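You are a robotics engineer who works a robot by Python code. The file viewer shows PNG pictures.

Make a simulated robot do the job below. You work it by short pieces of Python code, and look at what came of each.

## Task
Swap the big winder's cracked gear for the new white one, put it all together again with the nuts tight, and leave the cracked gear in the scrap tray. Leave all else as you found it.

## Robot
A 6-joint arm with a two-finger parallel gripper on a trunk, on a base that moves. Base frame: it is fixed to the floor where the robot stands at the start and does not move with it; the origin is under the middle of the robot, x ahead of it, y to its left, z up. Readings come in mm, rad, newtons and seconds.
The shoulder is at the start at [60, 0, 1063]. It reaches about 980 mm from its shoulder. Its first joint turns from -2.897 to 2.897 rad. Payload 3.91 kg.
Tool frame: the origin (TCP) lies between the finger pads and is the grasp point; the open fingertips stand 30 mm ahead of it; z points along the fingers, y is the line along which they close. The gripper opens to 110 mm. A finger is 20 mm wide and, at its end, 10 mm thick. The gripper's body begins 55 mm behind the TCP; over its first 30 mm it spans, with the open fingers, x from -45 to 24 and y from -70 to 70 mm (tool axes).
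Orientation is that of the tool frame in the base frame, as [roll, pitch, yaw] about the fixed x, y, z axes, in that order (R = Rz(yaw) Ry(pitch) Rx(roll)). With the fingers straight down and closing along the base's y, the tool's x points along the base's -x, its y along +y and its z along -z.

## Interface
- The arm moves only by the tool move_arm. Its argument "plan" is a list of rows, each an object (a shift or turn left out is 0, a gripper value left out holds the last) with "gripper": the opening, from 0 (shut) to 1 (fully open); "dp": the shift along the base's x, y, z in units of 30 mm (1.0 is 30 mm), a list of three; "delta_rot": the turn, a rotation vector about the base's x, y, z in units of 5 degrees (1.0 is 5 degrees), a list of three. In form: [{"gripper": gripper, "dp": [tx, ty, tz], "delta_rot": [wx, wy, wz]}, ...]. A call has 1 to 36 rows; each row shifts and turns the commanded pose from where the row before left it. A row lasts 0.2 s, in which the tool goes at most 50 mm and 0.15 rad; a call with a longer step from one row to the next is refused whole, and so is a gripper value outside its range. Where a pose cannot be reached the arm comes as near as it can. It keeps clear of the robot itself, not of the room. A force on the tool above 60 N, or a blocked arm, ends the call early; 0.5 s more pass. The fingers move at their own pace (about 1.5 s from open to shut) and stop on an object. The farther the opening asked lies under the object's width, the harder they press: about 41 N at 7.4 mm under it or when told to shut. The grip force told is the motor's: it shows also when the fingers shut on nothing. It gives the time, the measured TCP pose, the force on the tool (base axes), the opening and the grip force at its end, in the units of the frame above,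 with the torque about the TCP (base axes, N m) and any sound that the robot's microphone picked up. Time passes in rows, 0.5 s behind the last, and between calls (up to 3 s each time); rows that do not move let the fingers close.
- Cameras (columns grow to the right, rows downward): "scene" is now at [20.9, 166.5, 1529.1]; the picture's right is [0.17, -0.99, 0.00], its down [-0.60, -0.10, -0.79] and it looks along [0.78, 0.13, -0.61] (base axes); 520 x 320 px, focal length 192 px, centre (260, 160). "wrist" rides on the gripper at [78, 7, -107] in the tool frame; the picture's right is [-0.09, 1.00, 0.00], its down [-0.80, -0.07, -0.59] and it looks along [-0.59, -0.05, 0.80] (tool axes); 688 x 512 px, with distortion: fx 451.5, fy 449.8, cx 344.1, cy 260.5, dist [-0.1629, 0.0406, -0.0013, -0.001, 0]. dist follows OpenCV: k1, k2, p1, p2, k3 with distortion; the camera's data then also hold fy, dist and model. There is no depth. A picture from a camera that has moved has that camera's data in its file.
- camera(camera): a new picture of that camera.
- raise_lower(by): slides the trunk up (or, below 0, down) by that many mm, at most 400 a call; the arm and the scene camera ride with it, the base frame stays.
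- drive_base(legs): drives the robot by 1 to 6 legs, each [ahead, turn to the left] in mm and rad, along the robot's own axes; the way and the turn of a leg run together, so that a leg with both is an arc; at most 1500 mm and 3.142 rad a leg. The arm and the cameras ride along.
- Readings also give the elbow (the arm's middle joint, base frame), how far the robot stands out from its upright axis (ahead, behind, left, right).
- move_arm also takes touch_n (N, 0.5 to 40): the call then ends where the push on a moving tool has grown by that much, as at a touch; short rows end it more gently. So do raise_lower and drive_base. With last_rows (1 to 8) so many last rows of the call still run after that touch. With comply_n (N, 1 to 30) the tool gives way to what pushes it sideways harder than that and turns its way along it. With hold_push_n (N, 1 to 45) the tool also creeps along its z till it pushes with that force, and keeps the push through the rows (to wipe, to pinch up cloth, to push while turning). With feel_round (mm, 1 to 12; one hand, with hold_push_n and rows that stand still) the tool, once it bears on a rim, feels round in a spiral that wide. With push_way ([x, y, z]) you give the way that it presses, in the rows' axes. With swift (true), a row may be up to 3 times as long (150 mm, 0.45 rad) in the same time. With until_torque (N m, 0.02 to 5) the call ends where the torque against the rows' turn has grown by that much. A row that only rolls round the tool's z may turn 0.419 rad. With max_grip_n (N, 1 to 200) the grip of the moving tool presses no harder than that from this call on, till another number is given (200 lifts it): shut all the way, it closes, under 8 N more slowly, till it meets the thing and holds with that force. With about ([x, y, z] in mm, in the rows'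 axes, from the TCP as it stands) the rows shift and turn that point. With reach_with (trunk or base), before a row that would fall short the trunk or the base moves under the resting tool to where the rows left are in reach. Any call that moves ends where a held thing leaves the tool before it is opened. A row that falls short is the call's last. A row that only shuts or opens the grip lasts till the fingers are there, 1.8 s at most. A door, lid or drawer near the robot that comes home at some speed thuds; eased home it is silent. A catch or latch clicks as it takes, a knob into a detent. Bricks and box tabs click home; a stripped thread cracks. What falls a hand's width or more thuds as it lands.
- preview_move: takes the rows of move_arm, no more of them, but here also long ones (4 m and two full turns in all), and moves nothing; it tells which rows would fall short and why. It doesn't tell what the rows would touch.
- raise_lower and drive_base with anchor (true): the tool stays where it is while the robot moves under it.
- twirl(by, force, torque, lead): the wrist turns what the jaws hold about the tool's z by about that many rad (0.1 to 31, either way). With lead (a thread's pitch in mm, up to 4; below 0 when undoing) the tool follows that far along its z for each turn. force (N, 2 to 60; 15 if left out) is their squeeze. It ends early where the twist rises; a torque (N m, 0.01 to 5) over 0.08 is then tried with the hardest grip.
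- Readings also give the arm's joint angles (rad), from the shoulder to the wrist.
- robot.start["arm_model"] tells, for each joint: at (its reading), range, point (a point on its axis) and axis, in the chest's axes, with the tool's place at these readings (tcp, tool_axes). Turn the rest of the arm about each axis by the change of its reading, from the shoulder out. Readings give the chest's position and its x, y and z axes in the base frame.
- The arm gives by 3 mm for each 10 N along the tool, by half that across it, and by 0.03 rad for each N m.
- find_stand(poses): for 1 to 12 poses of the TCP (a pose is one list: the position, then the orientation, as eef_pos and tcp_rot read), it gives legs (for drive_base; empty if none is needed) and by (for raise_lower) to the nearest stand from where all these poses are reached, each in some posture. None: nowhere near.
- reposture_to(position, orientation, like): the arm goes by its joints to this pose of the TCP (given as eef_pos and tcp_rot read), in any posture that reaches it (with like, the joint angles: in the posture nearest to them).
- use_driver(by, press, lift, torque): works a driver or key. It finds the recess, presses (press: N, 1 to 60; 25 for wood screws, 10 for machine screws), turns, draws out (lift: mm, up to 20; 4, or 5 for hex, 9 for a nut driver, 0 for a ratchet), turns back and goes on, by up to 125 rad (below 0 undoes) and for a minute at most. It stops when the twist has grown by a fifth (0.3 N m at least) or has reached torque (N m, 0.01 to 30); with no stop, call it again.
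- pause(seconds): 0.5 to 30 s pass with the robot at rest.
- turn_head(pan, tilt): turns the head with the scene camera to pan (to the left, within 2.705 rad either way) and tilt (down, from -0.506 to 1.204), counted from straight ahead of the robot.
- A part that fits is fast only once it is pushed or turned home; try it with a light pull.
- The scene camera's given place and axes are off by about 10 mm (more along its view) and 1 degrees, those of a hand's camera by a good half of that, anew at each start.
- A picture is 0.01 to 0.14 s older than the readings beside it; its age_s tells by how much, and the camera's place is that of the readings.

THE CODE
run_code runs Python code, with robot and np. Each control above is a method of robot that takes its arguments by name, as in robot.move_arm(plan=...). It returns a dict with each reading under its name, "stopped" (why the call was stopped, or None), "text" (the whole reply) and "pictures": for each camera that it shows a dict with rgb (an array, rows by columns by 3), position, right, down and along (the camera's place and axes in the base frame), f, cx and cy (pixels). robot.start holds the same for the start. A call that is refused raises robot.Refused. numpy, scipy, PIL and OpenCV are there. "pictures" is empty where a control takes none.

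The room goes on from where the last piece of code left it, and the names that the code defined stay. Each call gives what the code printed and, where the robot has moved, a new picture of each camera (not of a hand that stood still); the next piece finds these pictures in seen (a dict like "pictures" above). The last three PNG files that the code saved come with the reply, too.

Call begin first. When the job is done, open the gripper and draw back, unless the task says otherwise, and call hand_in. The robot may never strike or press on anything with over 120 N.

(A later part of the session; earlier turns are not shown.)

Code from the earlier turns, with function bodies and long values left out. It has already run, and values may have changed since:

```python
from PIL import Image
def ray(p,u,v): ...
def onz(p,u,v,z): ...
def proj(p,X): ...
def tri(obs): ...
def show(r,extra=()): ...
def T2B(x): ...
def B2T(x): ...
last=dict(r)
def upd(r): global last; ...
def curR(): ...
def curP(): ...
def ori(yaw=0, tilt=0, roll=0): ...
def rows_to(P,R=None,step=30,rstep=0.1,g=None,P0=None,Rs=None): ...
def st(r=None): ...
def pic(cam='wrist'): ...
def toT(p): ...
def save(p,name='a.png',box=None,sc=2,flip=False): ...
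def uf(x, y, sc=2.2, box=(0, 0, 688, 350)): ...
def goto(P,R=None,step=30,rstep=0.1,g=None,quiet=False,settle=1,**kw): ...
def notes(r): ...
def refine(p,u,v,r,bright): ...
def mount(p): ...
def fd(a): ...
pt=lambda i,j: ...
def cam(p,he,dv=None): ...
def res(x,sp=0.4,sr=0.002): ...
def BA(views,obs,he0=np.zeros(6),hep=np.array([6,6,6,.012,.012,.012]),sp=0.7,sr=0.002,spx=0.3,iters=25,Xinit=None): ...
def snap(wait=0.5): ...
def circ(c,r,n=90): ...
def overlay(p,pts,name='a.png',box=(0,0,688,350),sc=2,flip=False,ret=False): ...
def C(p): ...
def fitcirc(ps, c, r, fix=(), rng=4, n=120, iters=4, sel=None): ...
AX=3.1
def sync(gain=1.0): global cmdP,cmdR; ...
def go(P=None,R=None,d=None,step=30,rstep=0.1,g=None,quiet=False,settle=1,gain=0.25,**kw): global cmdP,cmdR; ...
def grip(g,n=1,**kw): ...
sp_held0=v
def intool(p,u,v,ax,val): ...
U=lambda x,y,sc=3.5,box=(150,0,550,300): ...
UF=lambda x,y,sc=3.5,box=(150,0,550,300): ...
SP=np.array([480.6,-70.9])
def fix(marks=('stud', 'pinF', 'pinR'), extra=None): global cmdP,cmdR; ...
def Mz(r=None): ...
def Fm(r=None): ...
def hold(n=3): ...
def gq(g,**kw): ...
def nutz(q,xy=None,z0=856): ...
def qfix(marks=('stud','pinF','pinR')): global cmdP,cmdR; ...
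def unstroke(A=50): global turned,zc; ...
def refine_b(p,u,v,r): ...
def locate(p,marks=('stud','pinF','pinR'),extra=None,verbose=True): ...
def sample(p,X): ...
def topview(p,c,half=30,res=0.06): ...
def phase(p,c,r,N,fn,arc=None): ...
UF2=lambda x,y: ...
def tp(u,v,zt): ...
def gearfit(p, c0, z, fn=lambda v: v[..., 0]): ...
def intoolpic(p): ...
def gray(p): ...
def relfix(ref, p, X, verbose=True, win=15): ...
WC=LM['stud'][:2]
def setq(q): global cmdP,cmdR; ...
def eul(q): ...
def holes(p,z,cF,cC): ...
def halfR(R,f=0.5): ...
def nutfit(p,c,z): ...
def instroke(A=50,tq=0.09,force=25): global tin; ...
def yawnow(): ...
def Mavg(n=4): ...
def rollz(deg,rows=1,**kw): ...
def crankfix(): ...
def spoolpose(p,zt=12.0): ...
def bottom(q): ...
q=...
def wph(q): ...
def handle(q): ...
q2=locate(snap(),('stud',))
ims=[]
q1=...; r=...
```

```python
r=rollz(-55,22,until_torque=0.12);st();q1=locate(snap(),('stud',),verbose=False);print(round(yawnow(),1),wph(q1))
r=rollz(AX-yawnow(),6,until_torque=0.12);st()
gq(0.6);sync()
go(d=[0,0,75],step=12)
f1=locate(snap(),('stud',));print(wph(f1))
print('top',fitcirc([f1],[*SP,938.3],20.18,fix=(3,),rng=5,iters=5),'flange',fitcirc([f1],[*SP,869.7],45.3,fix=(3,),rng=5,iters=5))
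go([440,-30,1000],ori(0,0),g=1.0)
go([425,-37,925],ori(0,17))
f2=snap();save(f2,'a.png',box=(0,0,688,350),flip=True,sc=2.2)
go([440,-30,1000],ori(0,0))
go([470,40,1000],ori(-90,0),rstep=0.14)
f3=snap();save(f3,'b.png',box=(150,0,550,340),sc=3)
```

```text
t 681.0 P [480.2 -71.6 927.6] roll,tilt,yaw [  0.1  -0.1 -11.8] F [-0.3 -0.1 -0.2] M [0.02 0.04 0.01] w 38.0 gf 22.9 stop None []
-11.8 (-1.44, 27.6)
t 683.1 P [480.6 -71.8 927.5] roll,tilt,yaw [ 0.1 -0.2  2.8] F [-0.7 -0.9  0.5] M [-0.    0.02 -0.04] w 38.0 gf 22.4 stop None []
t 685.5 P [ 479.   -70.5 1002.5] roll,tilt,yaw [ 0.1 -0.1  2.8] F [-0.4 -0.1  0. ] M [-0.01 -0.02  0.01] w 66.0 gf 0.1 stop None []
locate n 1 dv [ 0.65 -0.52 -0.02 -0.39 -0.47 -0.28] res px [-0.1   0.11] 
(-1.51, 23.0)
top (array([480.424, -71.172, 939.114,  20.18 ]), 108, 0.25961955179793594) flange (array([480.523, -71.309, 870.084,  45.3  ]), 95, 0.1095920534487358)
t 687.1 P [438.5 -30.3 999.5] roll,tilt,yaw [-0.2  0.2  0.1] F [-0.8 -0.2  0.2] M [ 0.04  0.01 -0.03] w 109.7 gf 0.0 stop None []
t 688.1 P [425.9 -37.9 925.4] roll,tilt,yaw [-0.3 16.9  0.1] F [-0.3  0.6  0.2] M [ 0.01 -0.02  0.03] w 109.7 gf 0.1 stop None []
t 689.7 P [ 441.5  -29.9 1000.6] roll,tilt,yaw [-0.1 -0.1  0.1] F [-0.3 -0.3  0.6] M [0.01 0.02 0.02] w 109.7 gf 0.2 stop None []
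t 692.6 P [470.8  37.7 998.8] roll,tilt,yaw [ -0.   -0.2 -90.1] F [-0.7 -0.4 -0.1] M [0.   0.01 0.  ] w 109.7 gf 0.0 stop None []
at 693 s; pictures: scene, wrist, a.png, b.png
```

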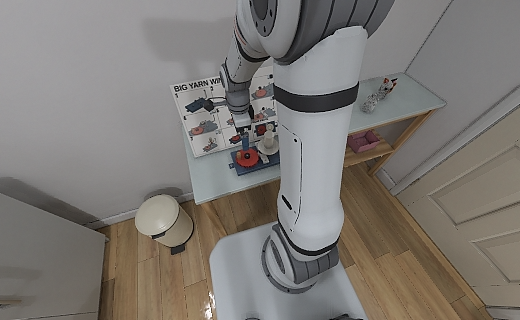

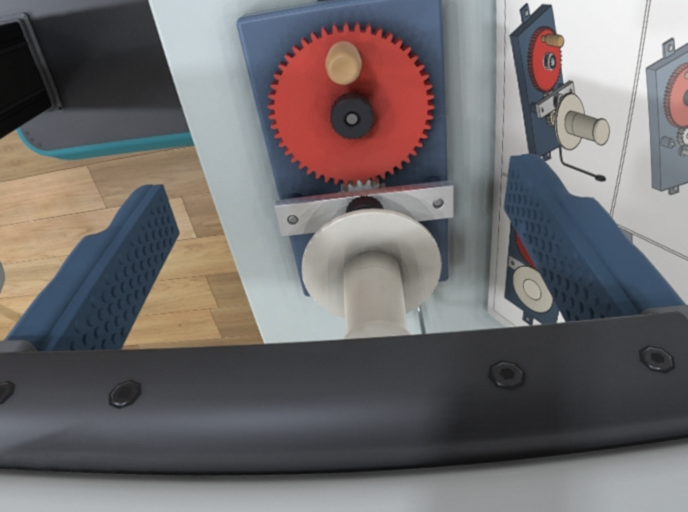

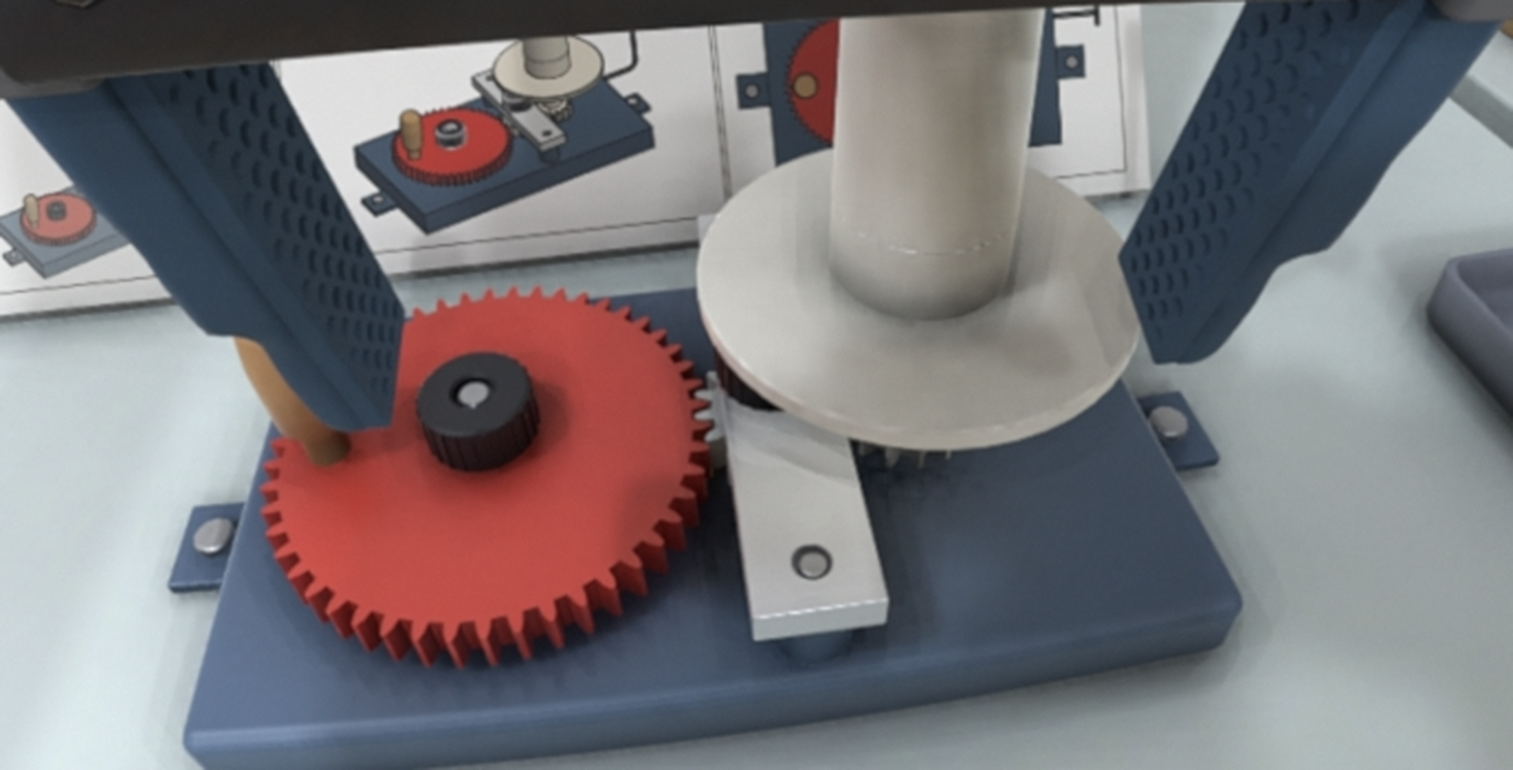

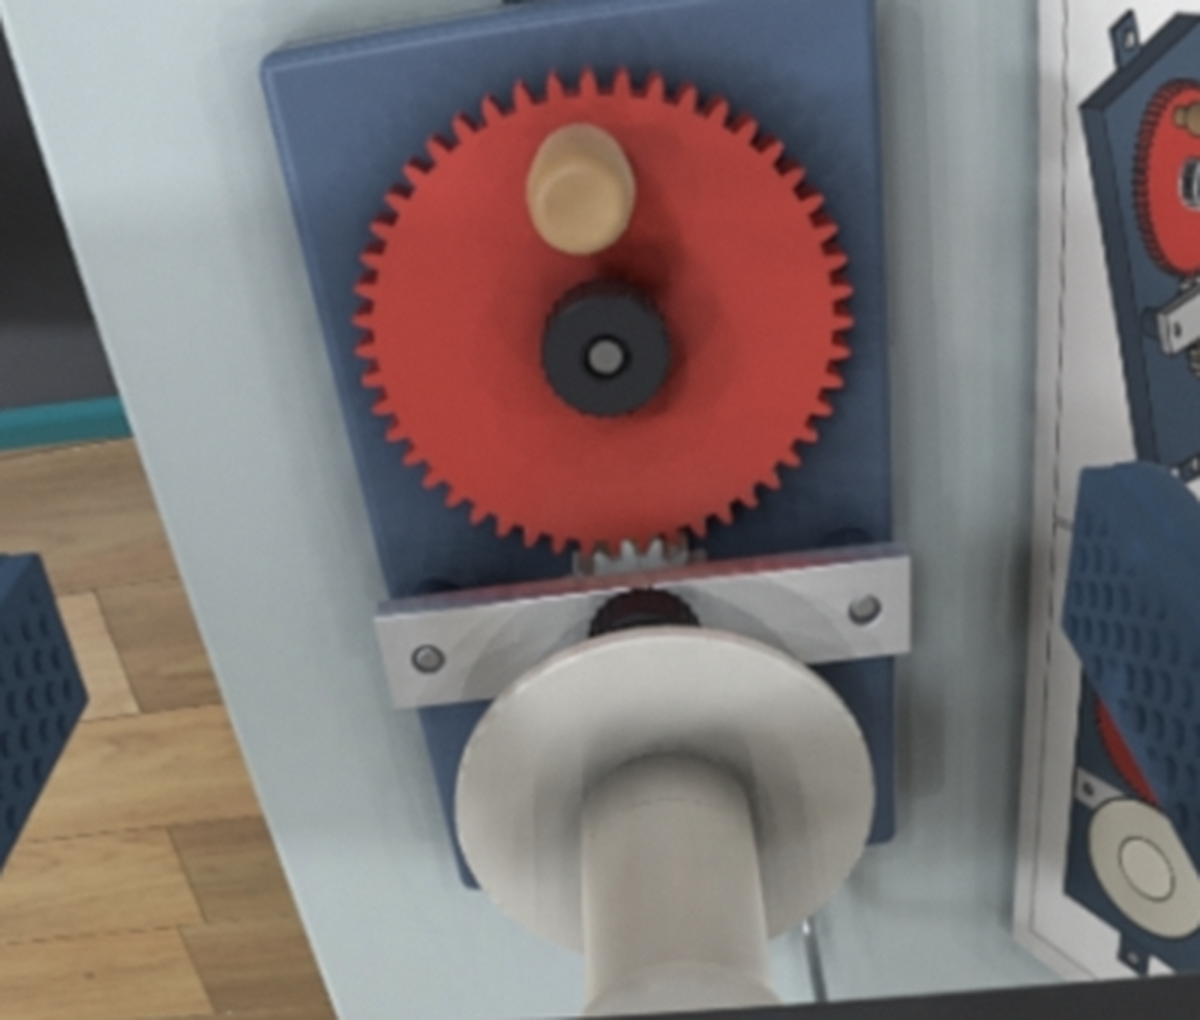

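```python
go([440,0,1080],ori(0,0),rstep=0.14)
go([366,-300,1080])
upd(robot.turn_head(pan=-0.1,tilt=0.85))
v=snap();ps=pic('scene');save(ps,'a.png',box=(200,90,380,225),sc=6);st()
```

```text
t 696.1 P [ 439.2    1.  1080.9] roll,tilt,yaw [-0.  -0.   0.3] F [-0.5  0.7 -0.7] M [ 0.    0.   -0.01] w 109.7 gf 0.0 stop None []
t 698.8 P [ 364.4 -300.3 1080.5] roll,tilt,yaw [-0.1  0.1  0.3] F [-0.5  0.4 -0.6] M [0.   0.   0.03] w 109.7 gf 0.0 stop None []
t 700.4 P [ 364.5 -299.5 1079.6] roll,tilt,yaw [-0.1 -0.   0.3] F [0.  0.1 0. ] M [ 0.03 -0.01  0.02] w 109.7 gf 0.1 stop None []
at 700 s; pictures: scene, wrist, a.png
```

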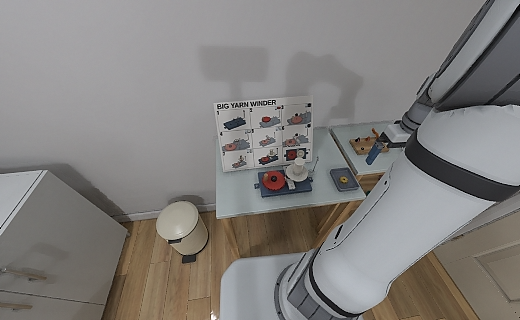

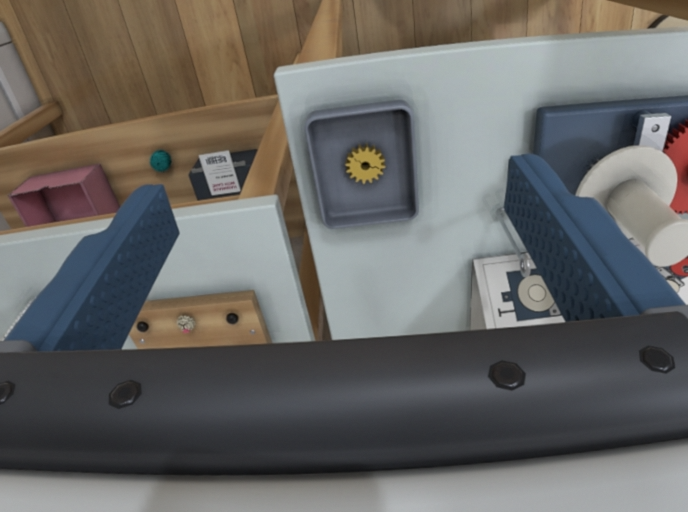

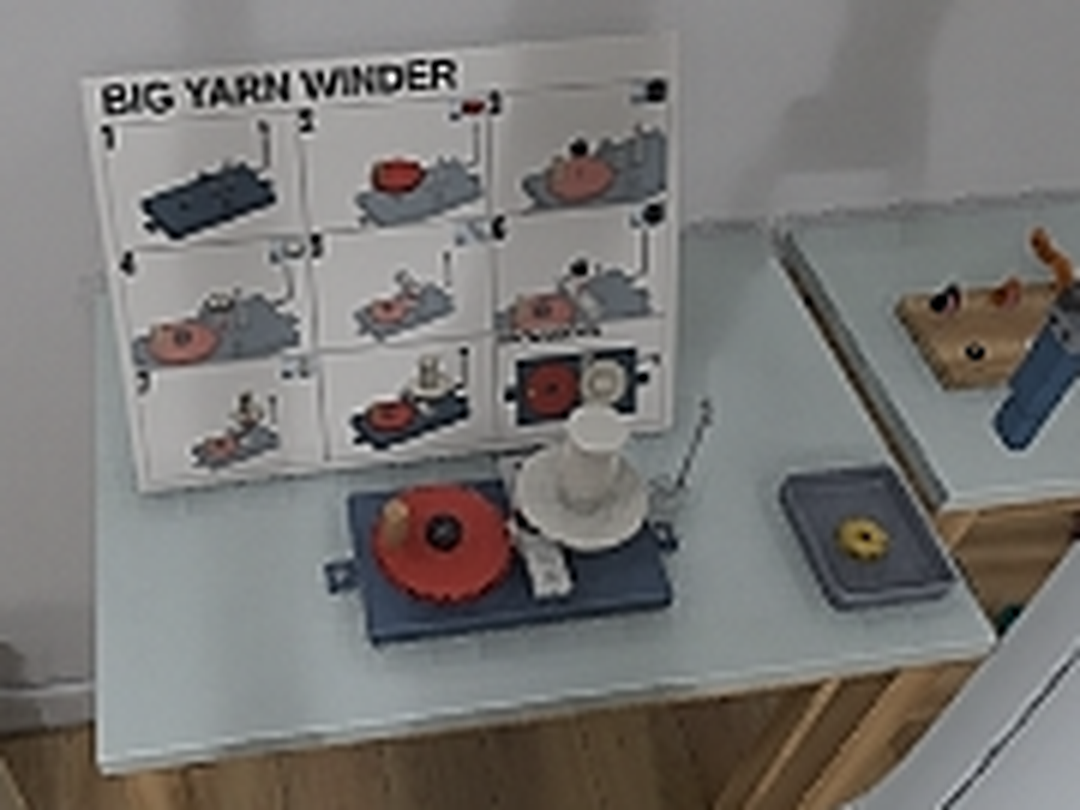

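Request:
hand_in()

```text
Handed in.
```

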